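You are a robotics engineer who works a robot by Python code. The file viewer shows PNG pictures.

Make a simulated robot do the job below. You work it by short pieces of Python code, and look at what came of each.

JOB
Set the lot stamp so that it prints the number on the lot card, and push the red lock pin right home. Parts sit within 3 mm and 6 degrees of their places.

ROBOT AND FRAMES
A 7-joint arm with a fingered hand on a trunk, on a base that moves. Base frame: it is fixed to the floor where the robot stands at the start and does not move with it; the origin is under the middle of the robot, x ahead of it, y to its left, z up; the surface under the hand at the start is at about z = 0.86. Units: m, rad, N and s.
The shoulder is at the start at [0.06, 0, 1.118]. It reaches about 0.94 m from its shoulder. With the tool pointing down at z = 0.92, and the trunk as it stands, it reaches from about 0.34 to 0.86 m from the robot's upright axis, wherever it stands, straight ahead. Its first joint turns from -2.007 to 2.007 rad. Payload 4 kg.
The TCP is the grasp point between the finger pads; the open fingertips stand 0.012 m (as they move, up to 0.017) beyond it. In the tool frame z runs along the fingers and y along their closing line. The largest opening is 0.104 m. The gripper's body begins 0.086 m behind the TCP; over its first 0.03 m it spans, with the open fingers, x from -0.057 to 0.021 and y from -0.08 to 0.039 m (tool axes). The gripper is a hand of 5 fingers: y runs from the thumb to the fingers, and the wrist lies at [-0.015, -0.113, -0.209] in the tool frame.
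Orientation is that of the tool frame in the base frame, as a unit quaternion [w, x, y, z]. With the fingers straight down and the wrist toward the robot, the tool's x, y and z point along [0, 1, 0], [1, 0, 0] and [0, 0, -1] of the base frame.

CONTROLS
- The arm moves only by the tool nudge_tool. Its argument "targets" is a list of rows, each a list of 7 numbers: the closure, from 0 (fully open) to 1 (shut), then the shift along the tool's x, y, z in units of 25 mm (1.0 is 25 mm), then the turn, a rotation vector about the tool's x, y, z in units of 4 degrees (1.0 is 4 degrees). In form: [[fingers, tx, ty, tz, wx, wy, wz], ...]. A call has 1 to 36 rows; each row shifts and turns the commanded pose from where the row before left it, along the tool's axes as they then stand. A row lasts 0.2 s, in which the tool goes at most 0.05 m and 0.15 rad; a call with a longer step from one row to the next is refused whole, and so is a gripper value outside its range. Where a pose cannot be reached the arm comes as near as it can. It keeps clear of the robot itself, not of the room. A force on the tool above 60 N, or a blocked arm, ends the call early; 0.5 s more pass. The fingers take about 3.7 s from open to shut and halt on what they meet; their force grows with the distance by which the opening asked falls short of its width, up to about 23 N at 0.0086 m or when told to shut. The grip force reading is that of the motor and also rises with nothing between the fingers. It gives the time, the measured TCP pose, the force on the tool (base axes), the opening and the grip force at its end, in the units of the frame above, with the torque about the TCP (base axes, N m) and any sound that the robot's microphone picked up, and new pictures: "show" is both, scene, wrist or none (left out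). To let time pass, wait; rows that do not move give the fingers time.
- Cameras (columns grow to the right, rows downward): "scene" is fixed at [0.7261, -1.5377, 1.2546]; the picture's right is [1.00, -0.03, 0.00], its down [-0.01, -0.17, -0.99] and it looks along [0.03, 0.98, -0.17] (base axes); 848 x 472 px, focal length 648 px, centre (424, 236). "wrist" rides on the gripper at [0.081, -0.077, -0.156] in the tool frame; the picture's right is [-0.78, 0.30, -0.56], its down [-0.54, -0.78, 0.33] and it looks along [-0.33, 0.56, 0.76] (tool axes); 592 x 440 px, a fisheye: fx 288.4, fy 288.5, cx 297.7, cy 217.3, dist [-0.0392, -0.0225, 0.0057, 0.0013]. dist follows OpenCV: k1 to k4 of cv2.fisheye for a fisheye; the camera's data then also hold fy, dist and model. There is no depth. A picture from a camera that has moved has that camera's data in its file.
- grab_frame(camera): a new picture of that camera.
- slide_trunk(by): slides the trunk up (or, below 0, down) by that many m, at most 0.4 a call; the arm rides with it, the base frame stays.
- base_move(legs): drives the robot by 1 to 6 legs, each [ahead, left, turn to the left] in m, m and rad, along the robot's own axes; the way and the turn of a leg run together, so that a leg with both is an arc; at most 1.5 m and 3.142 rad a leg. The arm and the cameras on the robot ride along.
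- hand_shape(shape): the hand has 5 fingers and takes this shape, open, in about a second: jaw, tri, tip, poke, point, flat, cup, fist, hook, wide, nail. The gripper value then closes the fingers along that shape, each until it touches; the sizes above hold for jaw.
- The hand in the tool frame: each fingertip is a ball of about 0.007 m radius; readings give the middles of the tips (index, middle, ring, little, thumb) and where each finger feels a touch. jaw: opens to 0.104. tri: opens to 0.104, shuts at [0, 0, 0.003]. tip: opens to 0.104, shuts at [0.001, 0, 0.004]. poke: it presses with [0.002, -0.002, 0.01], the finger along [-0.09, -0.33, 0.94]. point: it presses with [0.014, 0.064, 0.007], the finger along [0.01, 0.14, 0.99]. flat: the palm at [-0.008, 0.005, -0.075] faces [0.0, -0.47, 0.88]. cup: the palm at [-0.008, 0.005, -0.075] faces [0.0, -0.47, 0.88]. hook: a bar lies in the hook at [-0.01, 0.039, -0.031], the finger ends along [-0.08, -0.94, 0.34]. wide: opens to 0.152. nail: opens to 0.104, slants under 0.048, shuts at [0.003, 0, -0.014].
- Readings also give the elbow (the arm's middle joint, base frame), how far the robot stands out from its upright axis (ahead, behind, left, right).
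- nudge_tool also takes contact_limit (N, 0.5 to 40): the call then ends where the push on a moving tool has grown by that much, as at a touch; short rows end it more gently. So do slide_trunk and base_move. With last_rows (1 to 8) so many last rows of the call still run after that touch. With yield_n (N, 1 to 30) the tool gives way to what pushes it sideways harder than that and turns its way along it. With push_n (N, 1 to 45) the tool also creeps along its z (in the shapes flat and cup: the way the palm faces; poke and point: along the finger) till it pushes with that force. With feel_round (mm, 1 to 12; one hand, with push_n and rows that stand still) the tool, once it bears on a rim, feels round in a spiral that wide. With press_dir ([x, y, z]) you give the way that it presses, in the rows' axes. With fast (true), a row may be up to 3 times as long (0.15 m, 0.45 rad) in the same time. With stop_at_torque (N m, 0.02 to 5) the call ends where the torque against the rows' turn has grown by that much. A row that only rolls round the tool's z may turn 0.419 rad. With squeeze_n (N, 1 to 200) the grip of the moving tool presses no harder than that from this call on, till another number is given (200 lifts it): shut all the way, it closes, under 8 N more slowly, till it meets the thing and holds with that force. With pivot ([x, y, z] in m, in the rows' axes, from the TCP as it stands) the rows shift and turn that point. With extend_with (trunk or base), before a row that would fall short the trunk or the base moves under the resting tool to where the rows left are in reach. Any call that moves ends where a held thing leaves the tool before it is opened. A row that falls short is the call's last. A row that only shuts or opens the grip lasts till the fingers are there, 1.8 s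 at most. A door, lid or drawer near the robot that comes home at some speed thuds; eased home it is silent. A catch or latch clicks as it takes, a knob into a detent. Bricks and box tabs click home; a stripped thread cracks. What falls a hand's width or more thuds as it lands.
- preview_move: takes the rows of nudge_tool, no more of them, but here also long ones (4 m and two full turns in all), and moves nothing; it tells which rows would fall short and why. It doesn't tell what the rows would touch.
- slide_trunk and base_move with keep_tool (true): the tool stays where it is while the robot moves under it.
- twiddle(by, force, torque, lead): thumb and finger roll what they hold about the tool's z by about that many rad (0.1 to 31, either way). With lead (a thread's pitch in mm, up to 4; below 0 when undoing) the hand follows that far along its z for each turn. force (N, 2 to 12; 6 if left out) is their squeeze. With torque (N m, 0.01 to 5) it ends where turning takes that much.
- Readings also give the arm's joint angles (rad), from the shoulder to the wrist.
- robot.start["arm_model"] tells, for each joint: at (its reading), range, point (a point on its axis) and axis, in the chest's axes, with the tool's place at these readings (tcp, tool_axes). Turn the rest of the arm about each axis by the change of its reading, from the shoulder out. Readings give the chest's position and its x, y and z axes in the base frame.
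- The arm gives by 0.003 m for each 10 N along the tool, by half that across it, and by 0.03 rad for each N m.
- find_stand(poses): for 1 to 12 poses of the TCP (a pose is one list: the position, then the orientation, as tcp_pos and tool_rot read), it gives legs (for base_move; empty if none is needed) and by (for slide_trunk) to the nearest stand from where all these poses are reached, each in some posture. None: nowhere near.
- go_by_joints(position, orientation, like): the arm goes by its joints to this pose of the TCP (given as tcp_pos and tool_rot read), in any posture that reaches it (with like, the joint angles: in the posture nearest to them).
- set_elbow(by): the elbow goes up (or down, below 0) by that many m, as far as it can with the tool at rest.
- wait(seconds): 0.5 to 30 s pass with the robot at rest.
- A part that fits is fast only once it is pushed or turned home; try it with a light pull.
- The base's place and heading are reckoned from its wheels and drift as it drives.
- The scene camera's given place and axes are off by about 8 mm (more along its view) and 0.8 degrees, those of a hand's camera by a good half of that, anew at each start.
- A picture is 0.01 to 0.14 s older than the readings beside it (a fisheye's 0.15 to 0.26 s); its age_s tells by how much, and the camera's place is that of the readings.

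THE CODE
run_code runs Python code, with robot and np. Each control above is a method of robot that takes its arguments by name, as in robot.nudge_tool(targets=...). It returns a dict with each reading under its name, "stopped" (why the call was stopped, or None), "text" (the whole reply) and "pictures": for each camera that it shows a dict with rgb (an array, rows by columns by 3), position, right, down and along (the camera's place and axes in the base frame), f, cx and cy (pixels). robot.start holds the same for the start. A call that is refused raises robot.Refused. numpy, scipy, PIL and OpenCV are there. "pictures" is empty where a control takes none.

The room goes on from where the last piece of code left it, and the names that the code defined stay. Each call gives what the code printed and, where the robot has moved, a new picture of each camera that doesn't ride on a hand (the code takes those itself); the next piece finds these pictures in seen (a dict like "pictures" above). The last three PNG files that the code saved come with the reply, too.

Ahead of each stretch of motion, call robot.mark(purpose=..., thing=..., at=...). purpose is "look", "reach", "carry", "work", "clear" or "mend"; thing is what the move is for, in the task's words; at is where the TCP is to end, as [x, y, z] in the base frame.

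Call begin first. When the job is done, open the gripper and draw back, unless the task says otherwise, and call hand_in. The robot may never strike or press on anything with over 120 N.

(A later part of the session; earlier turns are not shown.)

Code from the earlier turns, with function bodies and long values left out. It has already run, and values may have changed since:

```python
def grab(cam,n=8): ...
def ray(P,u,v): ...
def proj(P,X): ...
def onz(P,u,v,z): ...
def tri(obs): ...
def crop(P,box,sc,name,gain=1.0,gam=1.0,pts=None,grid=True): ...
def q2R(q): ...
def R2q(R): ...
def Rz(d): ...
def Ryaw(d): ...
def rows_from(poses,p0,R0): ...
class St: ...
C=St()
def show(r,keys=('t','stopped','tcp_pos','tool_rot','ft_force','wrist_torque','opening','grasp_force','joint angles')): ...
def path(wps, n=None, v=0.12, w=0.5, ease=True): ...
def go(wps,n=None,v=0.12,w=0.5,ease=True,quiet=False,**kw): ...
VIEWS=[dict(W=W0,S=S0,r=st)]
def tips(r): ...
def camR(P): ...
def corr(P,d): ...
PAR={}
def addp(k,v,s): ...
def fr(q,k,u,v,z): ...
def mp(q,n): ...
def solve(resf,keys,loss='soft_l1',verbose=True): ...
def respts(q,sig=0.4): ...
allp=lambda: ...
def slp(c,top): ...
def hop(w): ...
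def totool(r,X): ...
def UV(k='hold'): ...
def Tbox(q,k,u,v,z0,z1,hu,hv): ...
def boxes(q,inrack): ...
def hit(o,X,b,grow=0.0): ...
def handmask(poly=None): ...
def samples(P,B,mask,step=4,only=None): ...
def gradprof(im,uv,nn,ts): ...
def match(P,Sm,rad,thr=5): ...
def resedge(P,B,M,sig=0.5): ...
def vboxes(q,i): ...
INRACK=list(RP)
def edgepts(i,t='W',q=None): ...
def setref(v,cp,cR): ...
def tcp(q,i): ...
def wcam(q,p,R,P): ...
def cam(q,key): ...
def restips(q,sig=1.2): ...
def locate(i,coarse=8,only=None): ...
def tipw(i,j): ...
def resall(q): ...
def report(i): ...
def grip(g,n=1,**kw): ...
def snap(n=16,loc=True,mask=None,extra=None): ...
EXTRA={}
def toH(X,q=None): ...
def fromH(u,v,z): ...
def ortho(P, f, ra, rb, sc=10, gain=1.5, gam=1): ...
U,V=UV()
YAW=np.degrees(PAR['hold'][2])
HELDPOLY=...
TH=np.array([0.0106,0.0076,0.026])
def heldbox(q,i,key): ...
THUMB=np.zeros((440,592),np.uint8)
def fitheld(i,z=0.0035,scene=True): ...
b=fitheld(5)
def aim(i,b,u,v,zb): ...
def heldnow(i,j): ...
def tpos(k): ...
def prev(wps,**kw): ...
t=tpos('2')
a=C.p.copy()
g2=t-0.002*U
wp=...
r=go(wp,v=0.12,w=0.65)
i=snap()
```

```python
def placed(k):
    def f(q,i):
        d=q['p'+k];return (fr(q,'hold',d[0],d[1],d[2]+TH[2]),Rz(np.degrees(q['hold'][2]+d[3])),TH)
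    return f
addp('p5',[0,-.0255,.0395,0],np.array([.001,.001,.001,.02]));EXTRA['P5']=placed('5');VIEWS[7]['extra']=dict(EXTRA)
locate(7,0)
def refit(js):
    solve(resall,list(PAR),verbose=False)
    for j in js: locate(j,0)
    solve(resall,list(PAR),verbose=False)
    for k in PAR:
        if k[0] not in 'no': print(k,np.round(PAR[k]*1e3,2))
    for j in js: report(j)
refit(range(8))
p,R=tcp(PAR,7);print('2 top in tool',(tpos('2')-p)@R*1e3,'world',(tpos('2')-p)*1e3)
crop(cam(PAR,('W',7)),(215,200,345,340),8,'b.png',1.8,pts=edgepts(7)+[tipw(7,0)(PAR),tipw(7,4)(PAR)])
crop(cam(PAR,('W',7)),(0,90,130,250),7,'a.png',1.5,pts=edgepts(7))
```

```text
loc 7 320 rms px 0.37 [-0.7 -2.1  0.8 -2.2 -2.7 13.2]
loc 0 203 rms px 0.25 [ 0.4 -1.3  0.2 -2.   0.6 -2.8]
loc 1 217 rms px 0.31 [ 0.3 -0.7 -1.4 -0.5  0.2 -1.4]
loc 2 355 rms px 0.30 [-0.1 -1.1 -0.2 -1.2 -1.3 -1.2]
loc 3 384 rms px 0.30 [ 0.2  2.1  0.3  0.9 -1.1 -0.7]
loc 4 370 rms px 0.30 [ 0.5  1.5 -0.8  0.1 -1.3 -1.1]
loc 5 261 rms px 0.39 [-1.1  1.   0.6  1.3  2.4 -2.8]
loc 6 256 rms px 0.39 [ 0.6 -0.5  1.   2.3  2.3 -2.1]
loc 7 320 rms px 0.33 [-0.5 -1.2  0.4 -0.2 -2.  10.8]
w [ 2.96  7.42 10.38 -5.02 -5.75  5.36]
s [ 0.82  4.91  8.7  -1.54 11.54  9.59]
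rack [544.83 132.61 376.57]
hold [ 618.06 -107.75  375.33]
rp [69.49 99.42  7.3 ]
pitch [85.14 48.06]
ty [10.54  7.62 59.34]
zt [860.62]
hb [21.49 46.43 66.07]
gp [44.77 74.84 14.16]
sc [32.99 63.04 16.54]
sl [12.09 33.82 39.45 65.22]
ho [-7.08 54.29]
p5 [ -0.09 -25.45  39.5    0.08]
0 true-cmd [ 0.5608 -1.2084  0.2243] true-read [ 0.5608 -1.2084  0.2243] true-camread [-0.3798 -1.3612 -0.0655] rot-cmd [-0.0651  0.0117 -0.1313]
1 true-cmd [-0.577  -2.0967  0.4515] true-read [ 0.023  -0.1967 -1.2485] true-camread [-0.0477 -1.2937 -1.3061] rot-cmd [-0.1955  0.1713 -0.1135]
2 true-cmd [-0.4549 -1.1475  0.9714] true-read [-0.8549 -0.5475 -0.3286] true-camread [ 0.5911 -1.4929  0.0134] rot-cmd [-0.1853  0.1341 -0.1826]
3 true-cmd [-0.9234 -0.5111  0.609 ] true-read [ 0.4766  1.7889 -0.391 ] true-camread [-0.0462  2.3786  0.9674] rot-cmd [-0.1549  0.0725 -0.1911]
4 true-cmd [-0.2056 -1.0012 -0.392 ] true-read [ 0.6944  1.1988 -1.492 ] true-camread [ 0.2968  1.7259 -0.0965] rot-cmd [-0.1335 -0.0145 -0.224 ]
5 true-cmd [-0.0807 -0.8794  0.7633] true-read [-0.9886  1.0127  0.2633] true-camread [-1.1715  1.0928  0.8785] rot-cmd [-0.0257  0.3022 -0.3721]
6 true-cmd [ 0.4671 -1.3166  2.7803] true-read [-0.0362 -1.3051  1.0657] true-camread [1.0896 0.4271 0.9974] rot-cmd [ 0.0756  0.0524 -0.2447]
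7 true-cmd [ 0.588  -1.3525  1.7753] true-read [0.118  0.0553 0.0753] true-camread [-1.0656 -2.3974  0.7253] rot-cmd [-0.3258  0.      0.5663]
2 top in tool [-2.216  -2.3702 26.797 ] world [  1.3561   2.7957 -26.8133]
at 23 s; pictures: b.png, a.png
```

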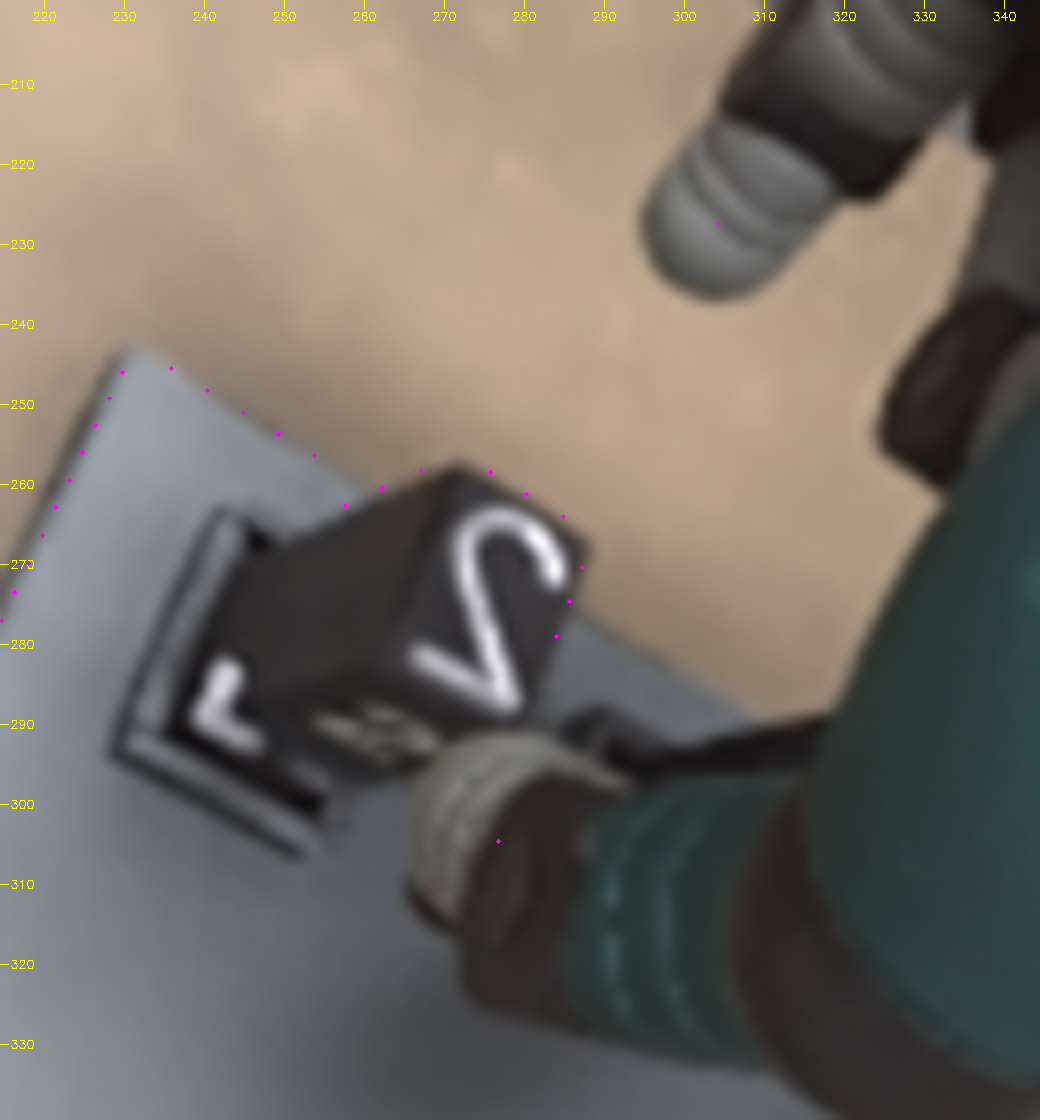

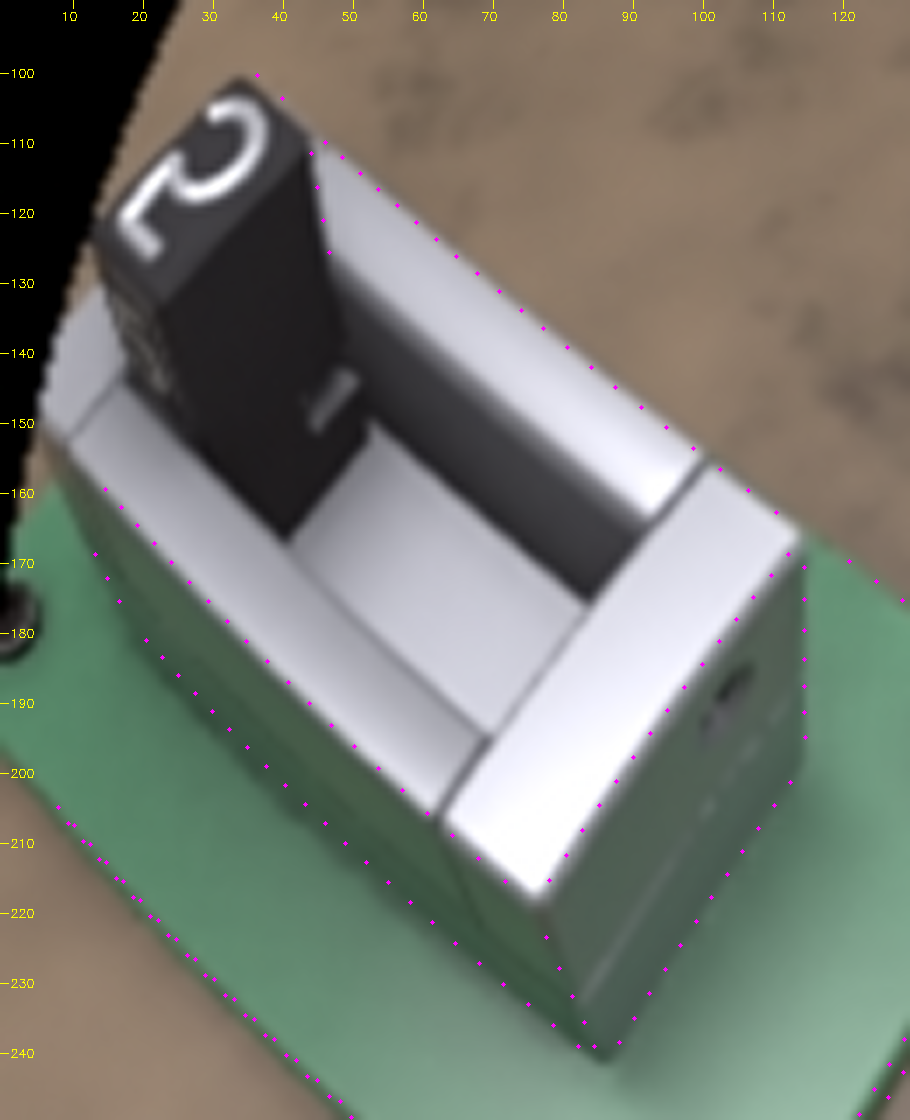

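```python
def graspaim(i,k,flip):
    p,R=tcp(PAR,i);cp,cR=VIEWS[i]['cmd'];Rd=Ryaw(np.degrees(PAR['rack'][2])-(180 if flip else 0))
    pd=tpos(k)-Rd@np.array([-0.0003,-0.0017,-0.0063]);return (0.6,cp+pd-p,Rd@R.T@cR)
r=go([graspaim(7,'2',True)],v=0.06)
i=snap();p,R=tcp(PAR,i);e=(tpos('2')-p)@R*1e3;print('2 top in tool',e)
if abs(e[0])<1.5 and abs(e[1]+1.7)<2 and abs(e[2]+6.3)<2:
    r=grip(1.0,2,squeeze_n=10);show(r);print(r['fingertips'],r.get('touch'))
    INRACK.remove('2');i=snap(mask=HELDPOLY)
crop(cam(PAR,('W',i)),(230,200,360,340),8,'b.png',1.8)
```

```text
{'t': 24.2, 'stopped': None, 'tcp_pos': [0.5296, 0.0497, 0.9121], 'tool_rot': [-0.001, 0.825, -0.565, -0.002], 'ft_force': [0.0, -0.5, -0.3], 'wrist_torque': [-0.02, 0.03, -0.02], 'opening': 0.0408, 'grasp_force': 0.2, 'joint angles': [-0.731, 1.314, -1.196, 1.199, 0.756, 1.815, 2.398]}
err mm [ 0.3845 -0.3994  0.2133] deg [-0.1015  0.1257  0.1806]
view 8
loc 8 298 rms px 0.39 [-0.3 -0.7  1.4 -1.5 -0.3  3.2]
8 true-cmd [ 0.7287 -0.9465  2.0066] true-read [ 0.3442 -0.5471  1.7932] true-camread [-0.9453 -0.9189  1.0157] rot-cmd [-0.2202  0.1009  0.312 ]
2 top in tool [ 0.0053 -1.4142 -6.0701]
{'t': 26.2, 'stopped': None, 'tcp_pos': [0.5301, 0.0497, 0.9119], 'tool_rot': [-0.001, 0.825, -0.565, -0.002], 'ft_force': [-0.8, -0.4, 0.8], 'wrist_torque': [-0.05, 0.02, 0.01], 'opening': 0.0142, 'grasp_force': 9.6, 'joint angles': [-0.728, 1.314, -1.194, 1.196, 0.756, 1.815, 2.398]}
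[[-0.0004, 0.012, 0.0058], [-0.0078, -0.0032, -0.0552], [-0.0244, -0.0064, -0.0628], [-0.0367, -0.0077, -0.0675], [0.0005, -0.0199, 0.003]] [[0.0, 0.008, 0.0048], None, None, None, [-0.0003, -0.014, 0.0033]]
view 9
loc 9 309 rms px 0.42 [ 0.1 -0.5 -0.3 -1.7  0.5  1.6]
9 true-cmd [ 1.2317 -0.3973  0.0424] true-read [0.3472 0.0021 0.029 ] true-camread [-0.1815 -0.9401 -0.6469] rot-cmd [-0.2229  0.1426  0.3035]
at 26 s; pictures: scene, b.png
```

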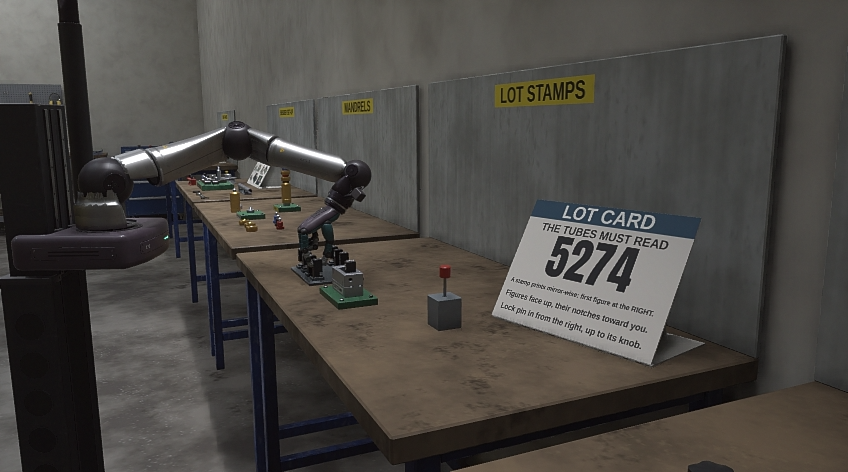

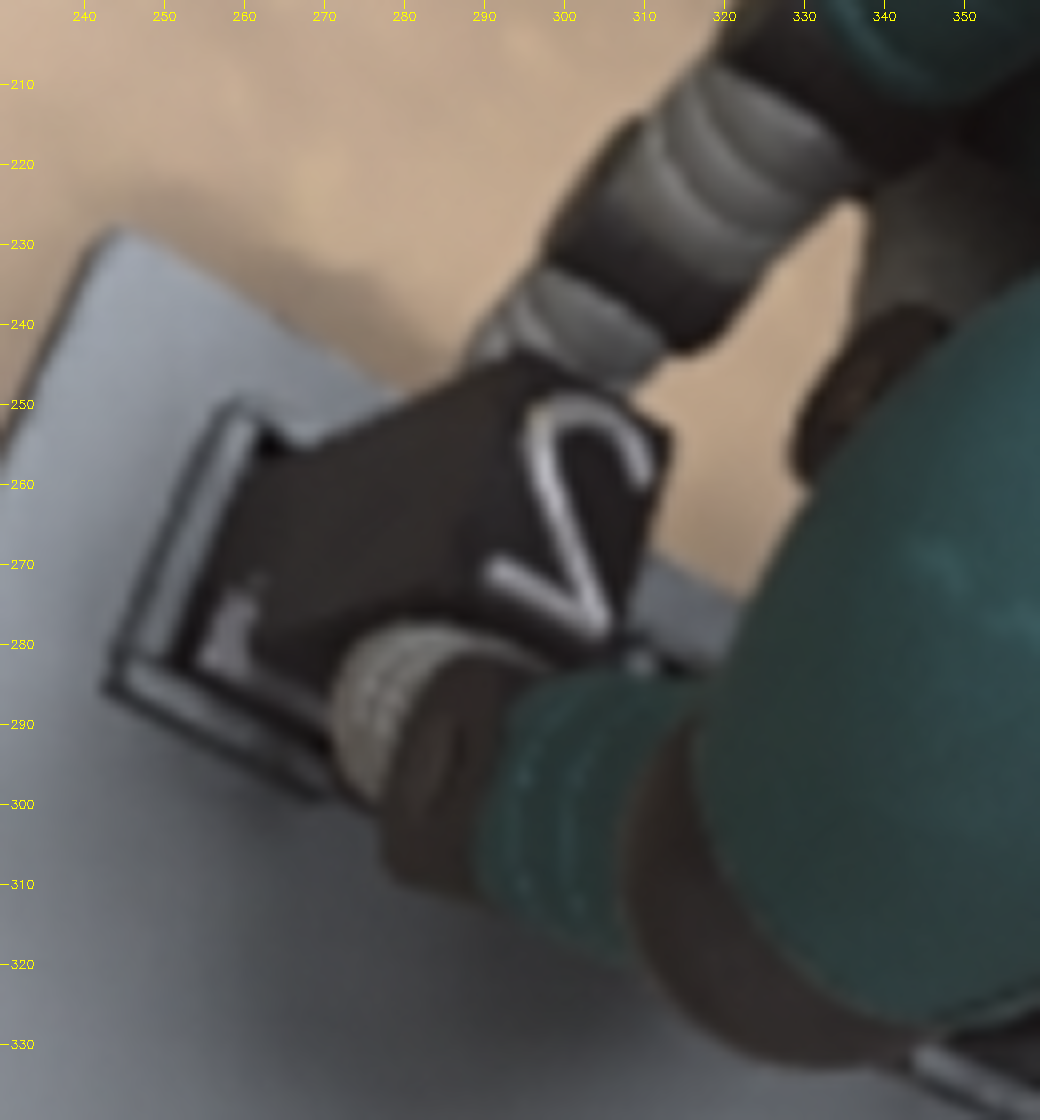

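```python
U,V=UV();YAW=np.degrees(PAR['hold'][2])
OFF=np.array([0,-0.001,0.0008])
robot.mark(purpose='carry',thing='figure 2',at=list(fromH(0.003,-0.009,0.084)))
pt=fromH(0.003,-0.004,0.0)-OFF;pt[2]=0.980
a=C.p.copy()
wp=[(1,a+[0,0,0.025],C.R),(1,a+(pt-a)*[.08,.08,0]+[0,0,0.07],Ryaw(YAW-160)),(1,a+(pt-a)*[.5,.5,0]+[0,0,0.095],Ryaw(YAW-80)),(1,pt+0.012*V+[0,0,0.02],Ryaw(YAW-2)),(1,pt,Ryaw(YAW+.2))]
prev(wp,v=0.1,w=0.6)
r=go(wp,v=0.1,w=0.6);print(r['fingertips'],r.get('touch'))
i=snap(mask=HELDPOLY)
b=fitheld(i,0.003)
crop(cam(PAR,('W',i)),(0,0,592,440),2,'a.png',1.4,pts=edgepts(i))
```

```text
31 every row is in reach
fingertips at the last pose, as now bent (base frame): [[0.634, -0.106, 0.976], [0.623, -0.118, 1.036], [0.625, -0.136, 1.044], [0.629, -0.146, 1.049], [0.605, -0.117, 0.978]]
{'t': 33.1, 'stopped': None, 'tcp_pos': [0.6222, -0.1107, 0.9817], 'tool_rot': [0.0, 0.561, 0.828, 0.001], 'ft_force': [-0.1, -0.3, -0.5], 'wrist_torque': [-0.01, -0.03, 0.0], 'opening': 0.0138, 'grasp_force': 10.3, 'joint angles': [0.585, 0.665, 0.337, 1.567, 0.476, 0.489, -1.119]}
err mm [-0.1141 -1.3322  1.7   ] deg [ 0.0948 -0.0643  0.0571]
[[-0.0004, 0.012, 0.0058], [-0.0074, -0.0025, -0.0578], [-0.0245, -0.004, -0.0649], [-0.037, -0.0061, -0.0701], [0.0005, -0.0199, 0.003]] [[-0.0004, 0.0072, 0.0049], None, None, None, [0.0, -0.0145, 0.0033]]
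view 10
loc 10 256 rms px 0.45 [ 0.3 -0.3 -0.3 -0.8  0.8 -3.2]
10 true-cmd [ 0.9438 -1.9317  0.8901] true-read [ 1.0579 -0.5995 -0.8099] true-camread [-0.4143 -0.0572  0.219 ] rot-cmd [ 0.0284 -0.0325 -0.1843]
h10 [  0.47  -3.95   2.7   -6.01  -5.03 -17.06] +- [ 0.33  0.39  0.58  8.86  6.   22.85]
rms 0.6009892889496553
top [ -0.4828  -4.6923 127.5728] bottom [-0.1309 -4.9378 75.5746] rot (u,v,z) deg [-0.2739 -0.3854  0.9933]
at 33 s; pictures: scene, b.png, c.png, a.png
```

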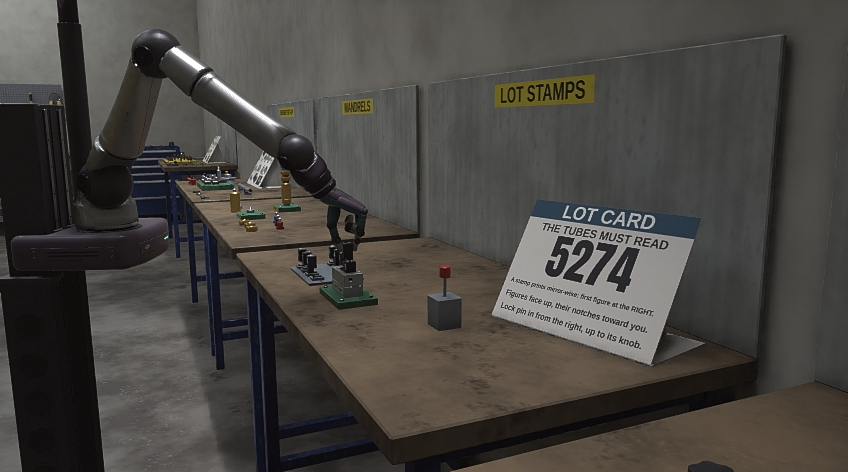

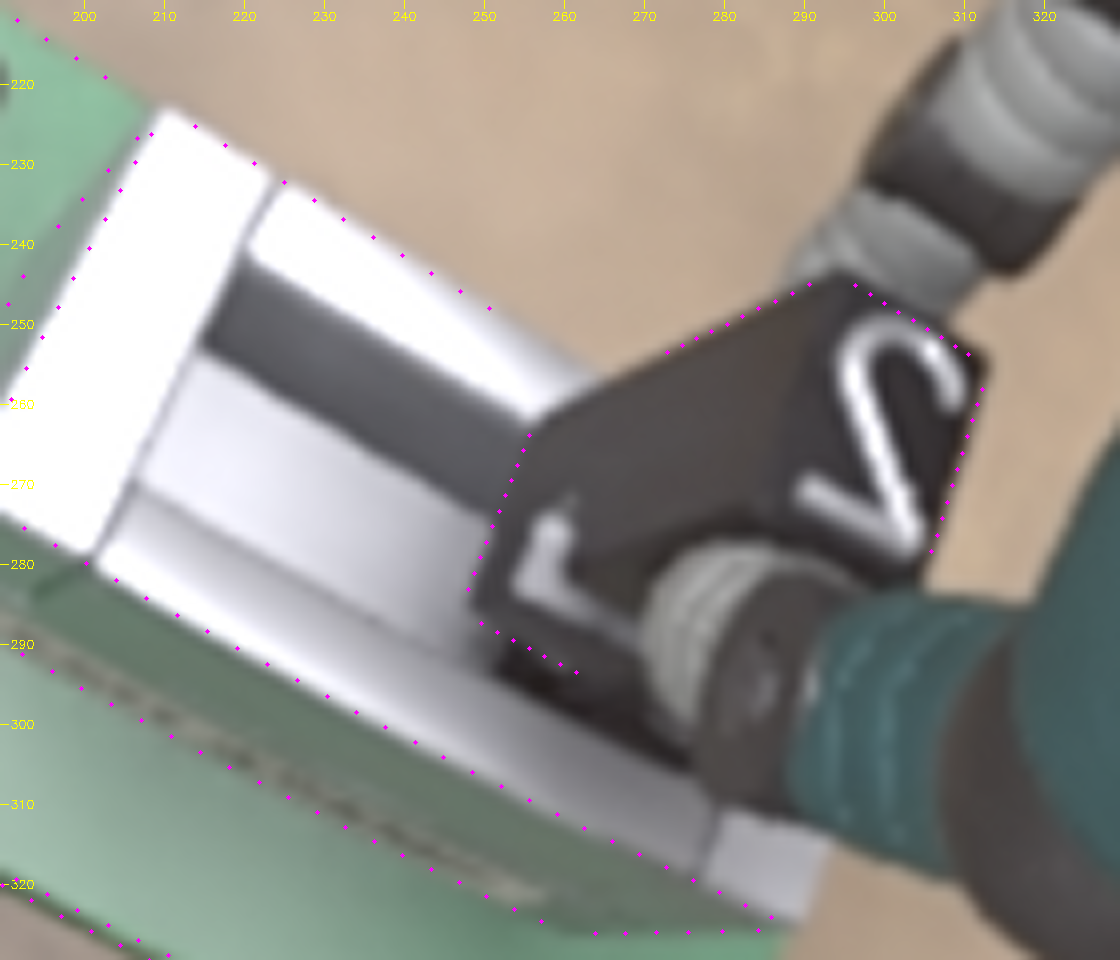

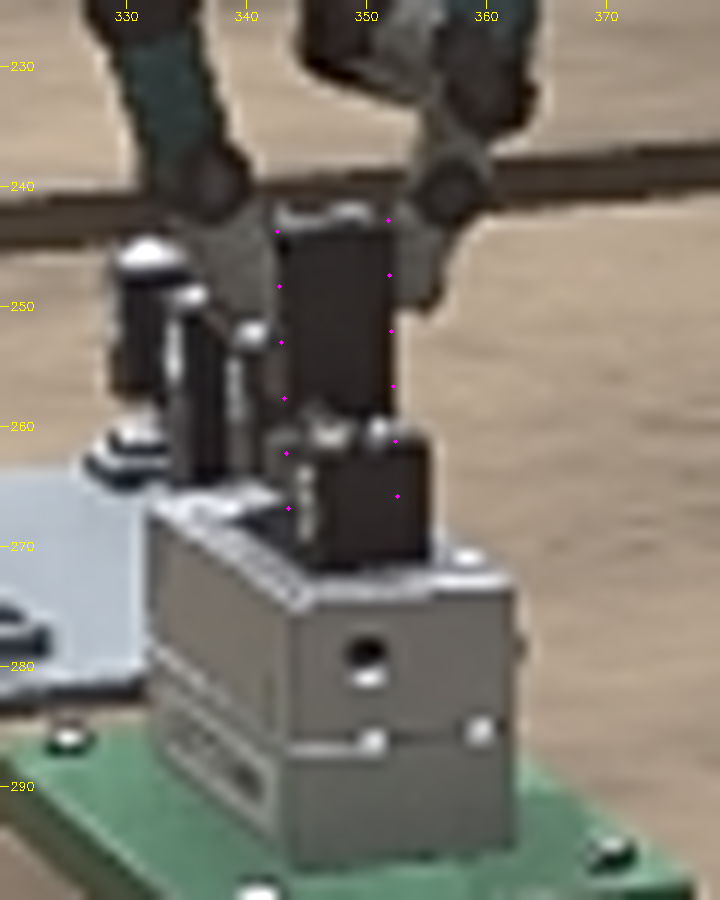

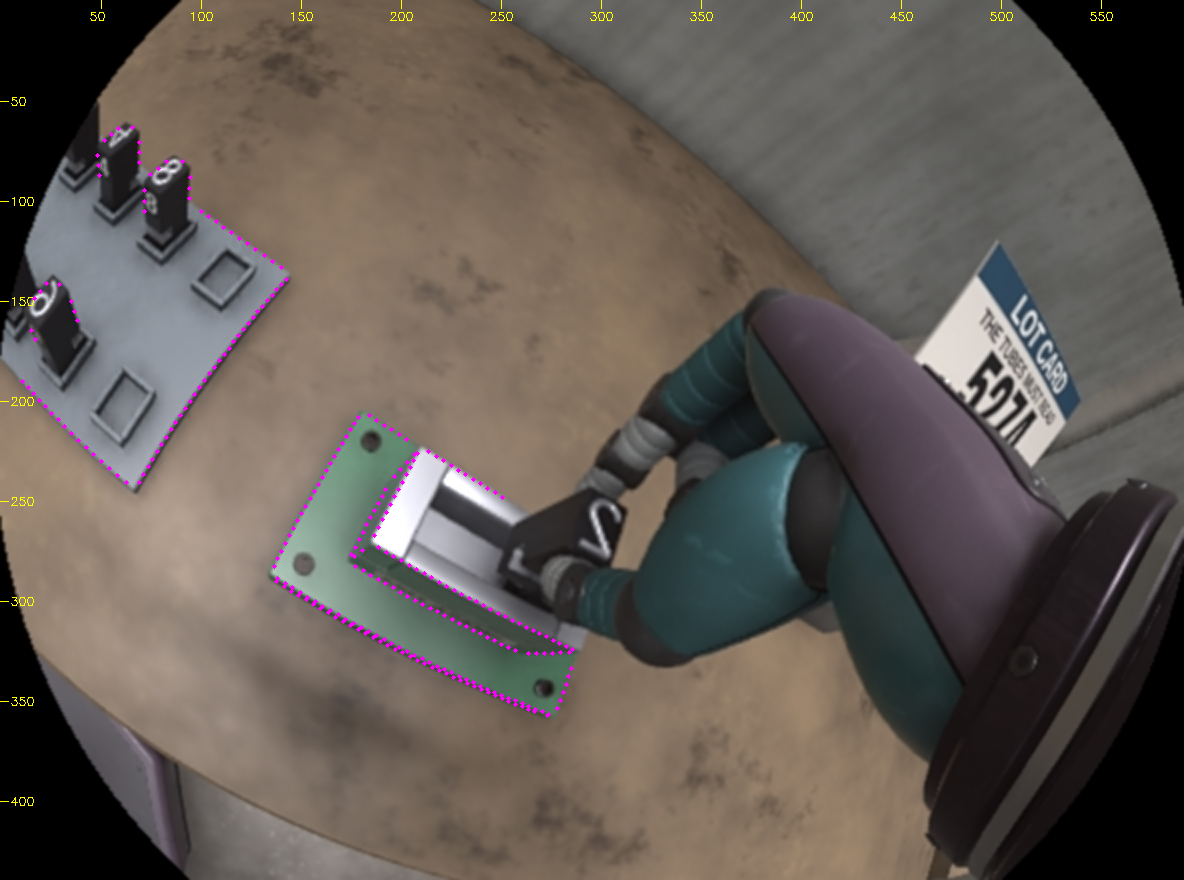

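```python
j=i
r=go([aim(j,b,-.3,-6.5,67),aim(j,b,-.3,-7.5,58),aim(j,b,-.3,-10.3,43),aim(j,b,-.3,-10.3,39)],v=0.025,contact_limit=4);print(r['fingertips'],r.get('touch'))
i=snap(mask=HELDPOLY)
c,Rb,h=heldnow(i,j)
P=cam(PAR,('W',i));pts=[c+Rb@(E*h) for _,E,_,_ in samples(P,{'held':(c,Rb,h)},THUMB,2)]
crop(P,(190,190,340,330),8,'b.png',1.6,0.8,pts=edgepts(i)+pts)
crop(cam(PAR,('S',i)),(320,225,380,300),12,'c.png',1.6,0.8)
```

```text
{'t': 35.4, 'stopped': None, 'tcp_pos': [0.6245, -0.1155, 0.9454], 'tool_rot': [-0.005, 0.567, 0.824, -0.003], 'ft_force': [0.2, 2.2, -0.9], 'wrist_torque': [0.0, -0.01, 0.01], 'opening': 0.0138, 'grasp_force': 9.8, 'joint angles': [0.593, 0.738, 0.346, 1.567, 0.476, 0.429, -1.143]}
err mm [ 0.0021 -0.9286  2.0023] deg [-0.0737  0.2085  0.2247]
[[0.0008, 0.0118, 0.0056], [-0.0074, -0.0025, -0.0578], [-0.0245, -0.004, -0.0649], [-0.037, -0.0061, -0.0701], [0.0004, -0.0186, 0.0033]] [[0.0002, 0.0079, 0.0057], None, None, None, [0.0014, -0.0137, 0.0032]]
view 11
loc 11 227 rms px 0.37 [-0.1  0.2 -0.   1.2 -1.1 -3.4]
11 true-cmd [-0.2385 -1.1477  2.2484] true-read [-0.2405 -0.2191  0.2461] true-camread [-0.0125  0.6761 -0.2691] rot-cmd [0.0241 0.1188 0.0367]
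top [-1.0966 -9.1592 92.3685] bottom [-1.2252 -9.1109 40.3687]
at 35 s; pictures: scene, b.png, c.png
```

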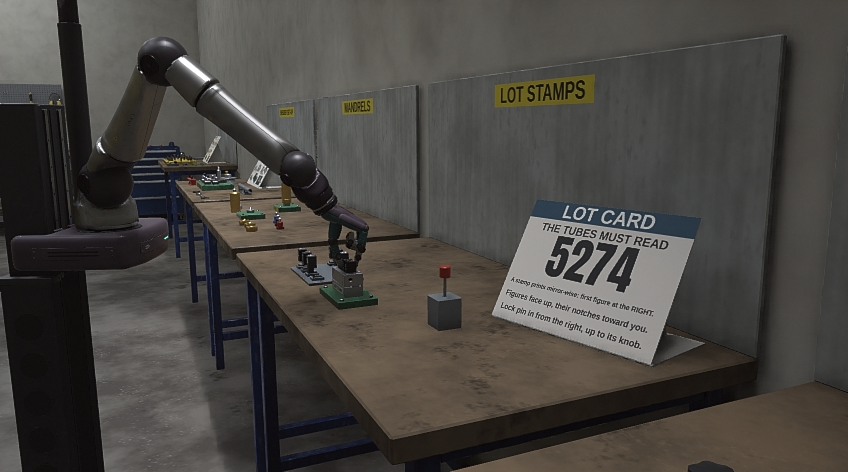

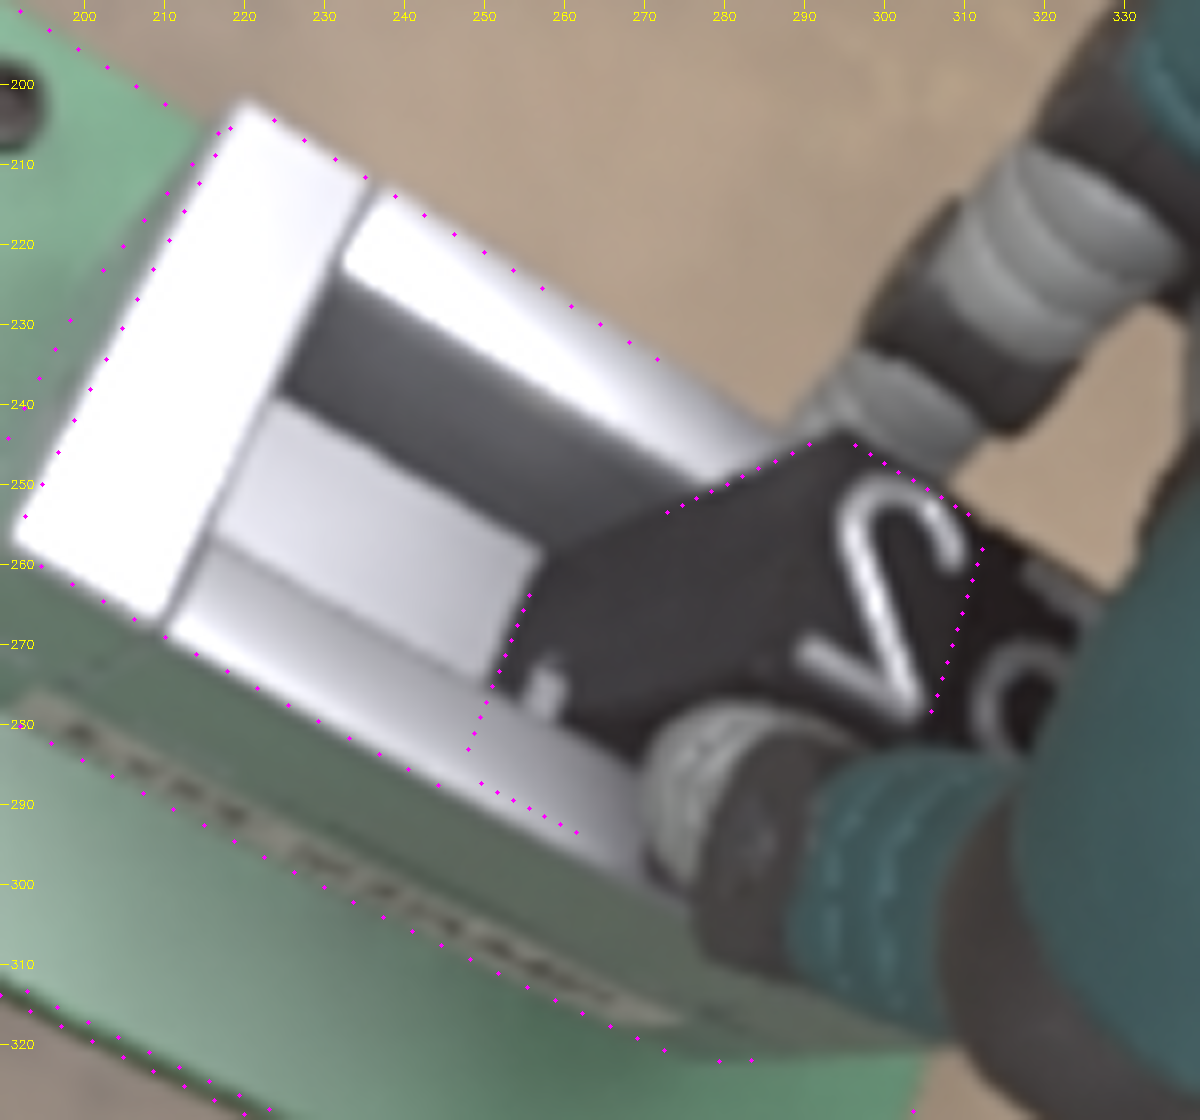

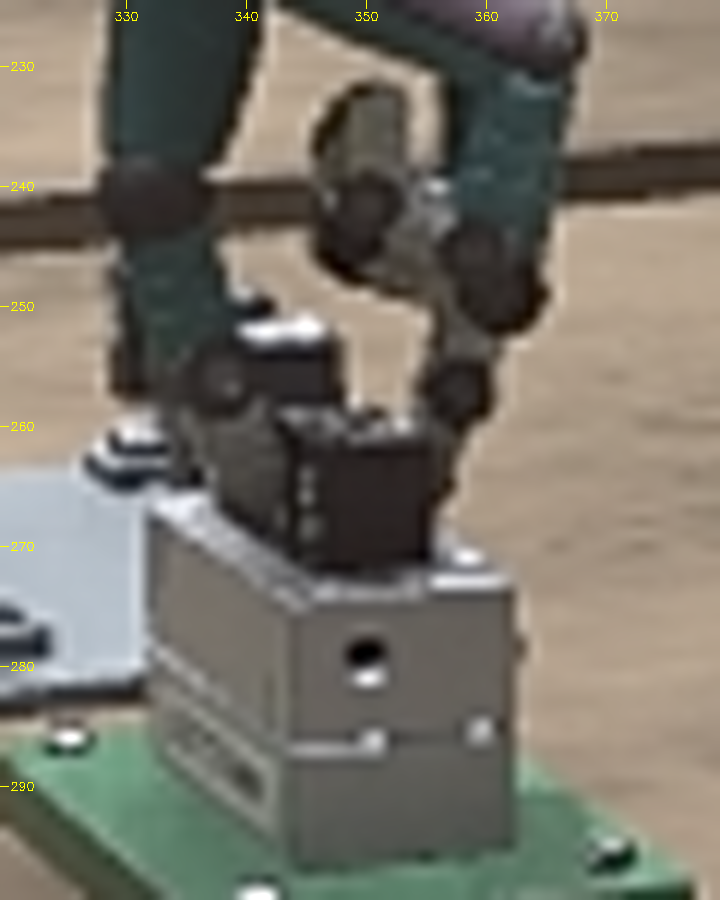

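```python
a=C.p.copy()
robot.mark(purpose='clear',thing='figure 2',at=list(a+[0,0,0.035]))
r=grip(0.6);print(r['opening'],r['fingertips'],r.get('touch'))
assert r['opening']>0.032
addp('p2',[0,-.0092,.0395,0],np.array([.001,.001,.001,.02]));EXTRA['P2']=placed('2')
g=tpos('7')+0.0017*U+[0.0007,0.001,0];g[2]=0.944
robot.mark(purpose='reach',thing='figure 7',at=[g[0],g[1],0.914])
wp=[(0.6,a+[0,0,0.032],C.R),(0.6,a+(g-a)*0.25+[0,0,0.05],Ryaw(YAW+.2)),(0.6,g+(a-g)*0.07+[0,0,0.025],Ryaw(YAW+.2)),(0.6,g,Ryaw(YAW+.2))]
r=go(wp,v=0.13)
i=snap();p,R=tcp(PAR,i);print('7 top in tool',(tpos('7')-p)@R*1e3)
crop(cam(PAR,('W',i)),(0,0,592,440),2,'a.png',1.4,pts=edgepts(i))
crop(cam(PAR,('S',i)),(280,215,380,305),10,'c.png',1.6,0.8)
```

```text
0.0421 [[0.0002, 0.0279, 0.004], [-0.0088, -0.0026, -0.0463], [-0.0249, -0.0065, -0.0565], [-0.0374, -0.0074, -0.0623], [-0.0008, -0.0291, 0.0024]] None
{'t': 40.9, 'stopped': None, 'tcp_pos': [0.4968, 0.1402, 0.9445], 'tool_rot': [-0.001, 0.562, 0.827, -0.002], 'ft_force': [-0.7, -0.2, 0.4], 'wrist_torque': [-0.03, -0.01, 0.04], 'opening': 0.0421, 'grasp_force': 0.0, 'joint angles': [-0.033, 0.426, 0.241, 2.096, 0.478, -0.009, -0.635]}
err mm [-1.3102 -0.5252  0.5   ] deg [-0.1254  0.2235 -0.1021]
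view 12
loc 12 178 rms px 0.34 [ 0.2  0.9  0.3  0.2  0.4 -0.9]
12 true-cmd [-0.4387 -0.2937  0.531 ] true-read [0.8714 0.2316 0.031 ] true-camread [-0.5121  1.4736  0.5199] rot-cmd [-0.0588  0.2204 -0.1148]
7 top in tool [-0.5696 -2.1057 24.5774]
at 41 s; pictures: scene, a.png, c.png
```

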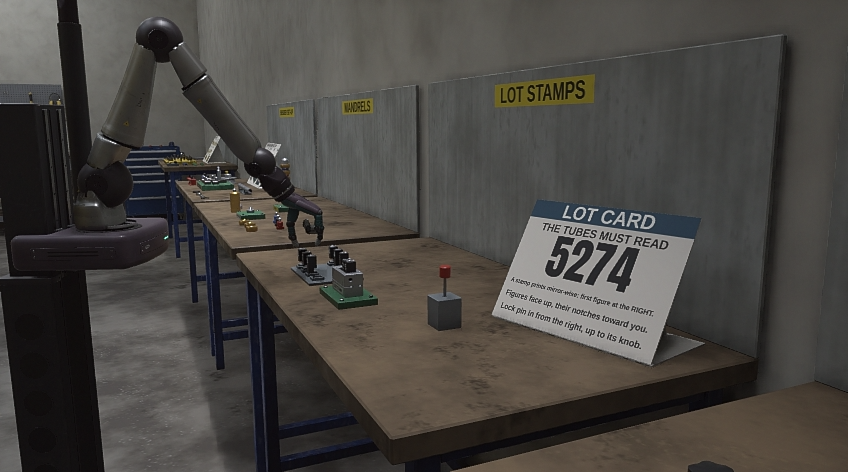

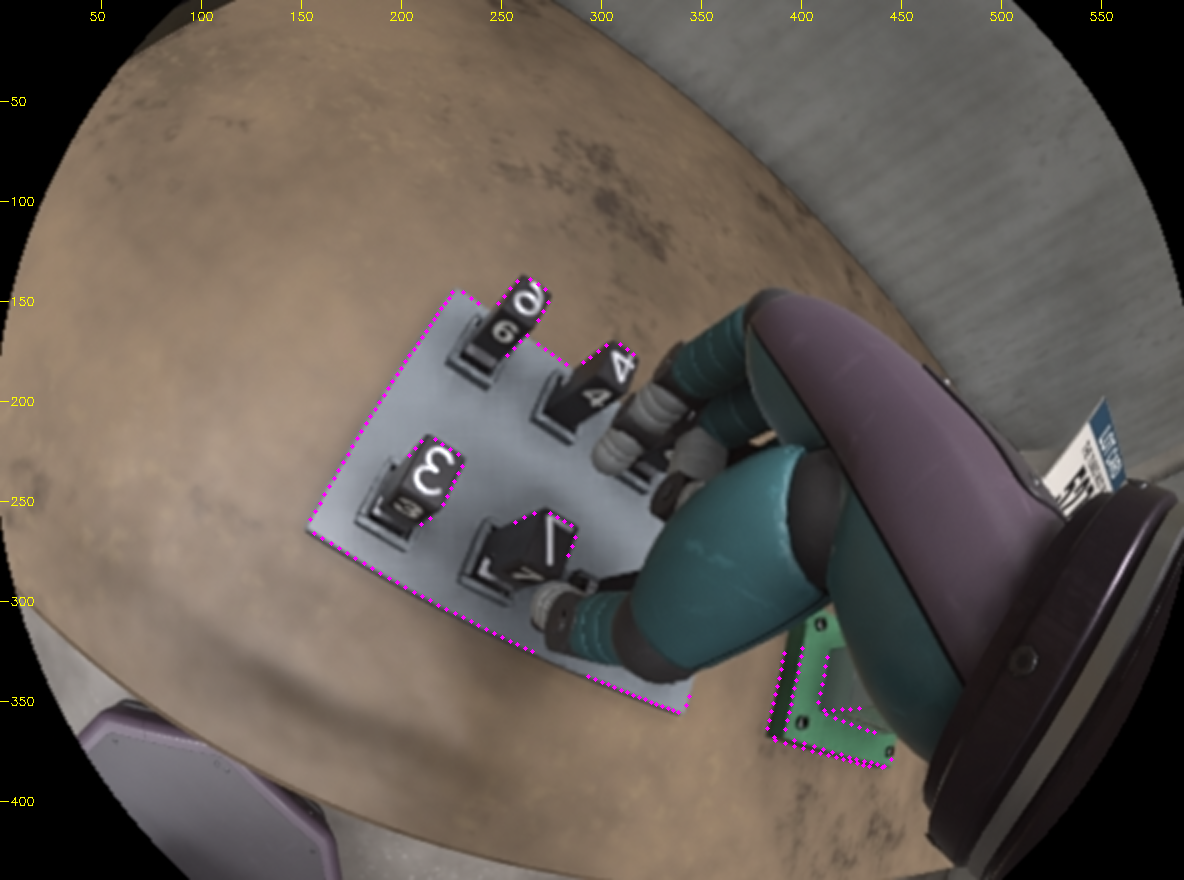

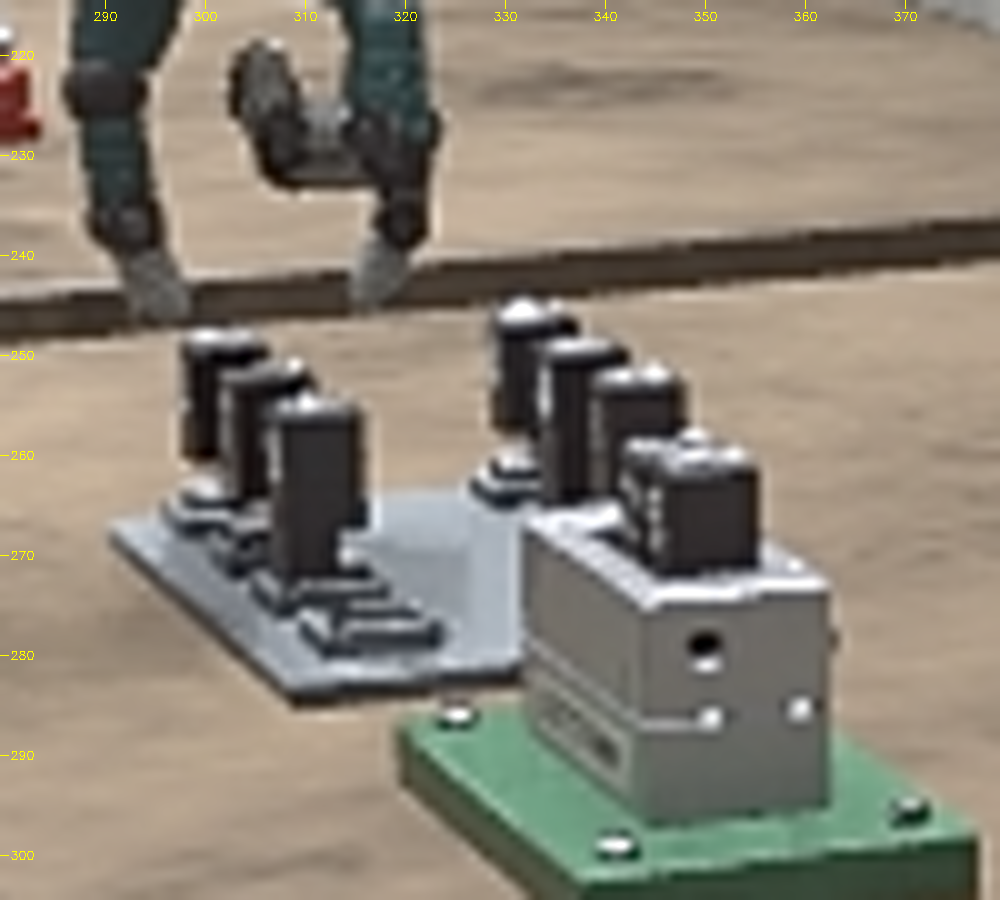

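```python
w_=graspaim(i,'7',False)
r=go([(0.6,w_[1]-[0,0,0.0005],w_[2])],v=0.06)
i=snap();p,R=tcp(PAR,i);e=(tpos('7')-p)@R*1e3;print('7 top in tool',e)
assert abs(e[0])<1.5 and abs(e[1]+1.7)<2 and abs(e[2]+6.3)<2
r=grip(1.0,2,squeeze_n=10);show(r);print(r['fingertips'],r.get('touch'))
assert r['opening']>0.011 and r.get('touch')
INRACK.remove('7')
robot.mark(purpose='carry',thing='figure 7',at=list(fromH(0.003,0.007,0.084)))
pt=fromH(0.003,0.012,0.0)-OFF;pt[2]=0.980
a=C.p.copy()
wp=[(1,a+[0,0,0.03],C.R),(1,a+(pt-a)*[.04,.04,0]+[0,0,0.068],Ryaw(YAW+.2)),(1,a+(pt-a)*[.45,.45,0]+[0,0,0.09],Ryaw(YAW+.2)),(1,pt+0.014*V+[0,0,0.014],Ryaw(YAW+.2)),(1,pt,Ryaw(YAW+.2))]
r=go(wp,v=0.11);print(r['fingertips'],r.get('touch'))
i=snap(mask=HELDPOLY)
b=fitheld(i,0.003)
crop(cam(PAR,('W',i)),(0,0,592,440),2,'a.png',1.4,pts=edgepts(i))
```

```text
{'t': 42.4, 'stopped': None, 'tcp_pos': [0.4993, 0.1401, 0.9137], 'tool_rot': [0.002, 0.561, 0.828, -0.001], 'ft_force': [-0.5, -0.4, -0.1], 'wrist_torque': [0.01, 0.02, 0.0], 'opening': 0.0421, 'grasp_force': 0.0, 'joint angles': [0.04, 0.527, 0.328, 2.107, 0.436, -0.124, -0.639]}
err mm [ 1.5622 -0.1998  1.0691] deg [-0.2821  0.0952  0.0709]
view 13
loc 13 169 rms px 0.37 [-0.1 -0.3 -0.5 -0.  -0.1 -2.3]
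13 true-cmd [ 0.9301 -0.637   0.246 ] true-read [-0.6321 -0.4372 -0.8231] true-camread [ 0.3635 -0.2514 -0.081 ] rot-cmd [-0.2253  0.0903 -0.1149]
7 top in tool [ 0.4976 -2.8393 -7.0898]
{'t': 44.8, 'stopped': None, 'tcp_pos': [0.4993, 0.1403, 0.9137], 'tool_rot': [0.002, 0.561, 0.828, -0.001], 'ft_force': [0.3, 0.2, -0.5], 'wrist_torque': [-0.04, -0.04, 0.02], 'opening': 0.0158, 'grasp_force': 10.1, 'joint angles': [0.04, 0.527, 0.328, 2.107, 0.436, -0.124, -0.639]}
[[0.0004, 0.0146, 0.0033], [-0.0093, -0.0034, -0.0553], [-0.0249, -0.0075, -0.0638], [-0.0367, -0.0065, -0.0685], [-0.0003, -0.0171, 0.0029]] [[0.0006, 0.0099, 0.0046], None, None, None, [-0.0005, -0.0121, 0.0031]]
{'t': 48.9, 'stopped': None, 'tcp_pos': [0.6181, -0.0955, 0.9799], 'tool_rot': [-0.003, 0.561, 0.828, -0.002], 'ft_force': [0.1, 0.4, -1.6], 'wrist_torque': [0.0, 0.01, 0.01], 'opening': 0.0157, 'grasp_force': 10.0, 'joint angles': [0.515, 0.634, 0.269, 1.607, 0.557, 0.48, -1.155]}
err mm [ 1.6512 -1.0184 -0.1   ] deg [0.0033 0.4131 0.0571]
[[0.0004, 0.0146, 0.0033], [-0.0089, -0.0018, -0.0593], [-0.0247, -0.0048, -0.0654], [-0.0364, -0.0055, -0.0713], [-0.0003, -0.0171, 0.0029]] [[-0.0001, 0.01, 0.0044], None, None, None, [-0.0006, -0.0114, 0.0029]]
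view 14
loc 14 278 rms px 0.49 [-0.9  1.4  1.   0.5  2.4 -4.6]
14 true-cmd [-0.5187 -0.395   1.0716] true-read [-2.1699  0.6234  1.1716] true-camread [0.3908 2.1175 0.8864] rot-cmd [ 0.0687  0.5222 -0.2351]
h14 [ -0.12  -1.15   2.67  14.54  -1.57 -23.16] +- [ 0.32  0.37  0.57  9.1   6.21 18.87]
rms 0.5492844359907735
top [  1.7935  12.6144 127.7885] bottom [ 0.621  12.7572 75.8019] rot (u,v,z) deg [0.1719 1.2902 1.2942]
at 49 s; pictures: scene, b.png, c.png, a.png
```

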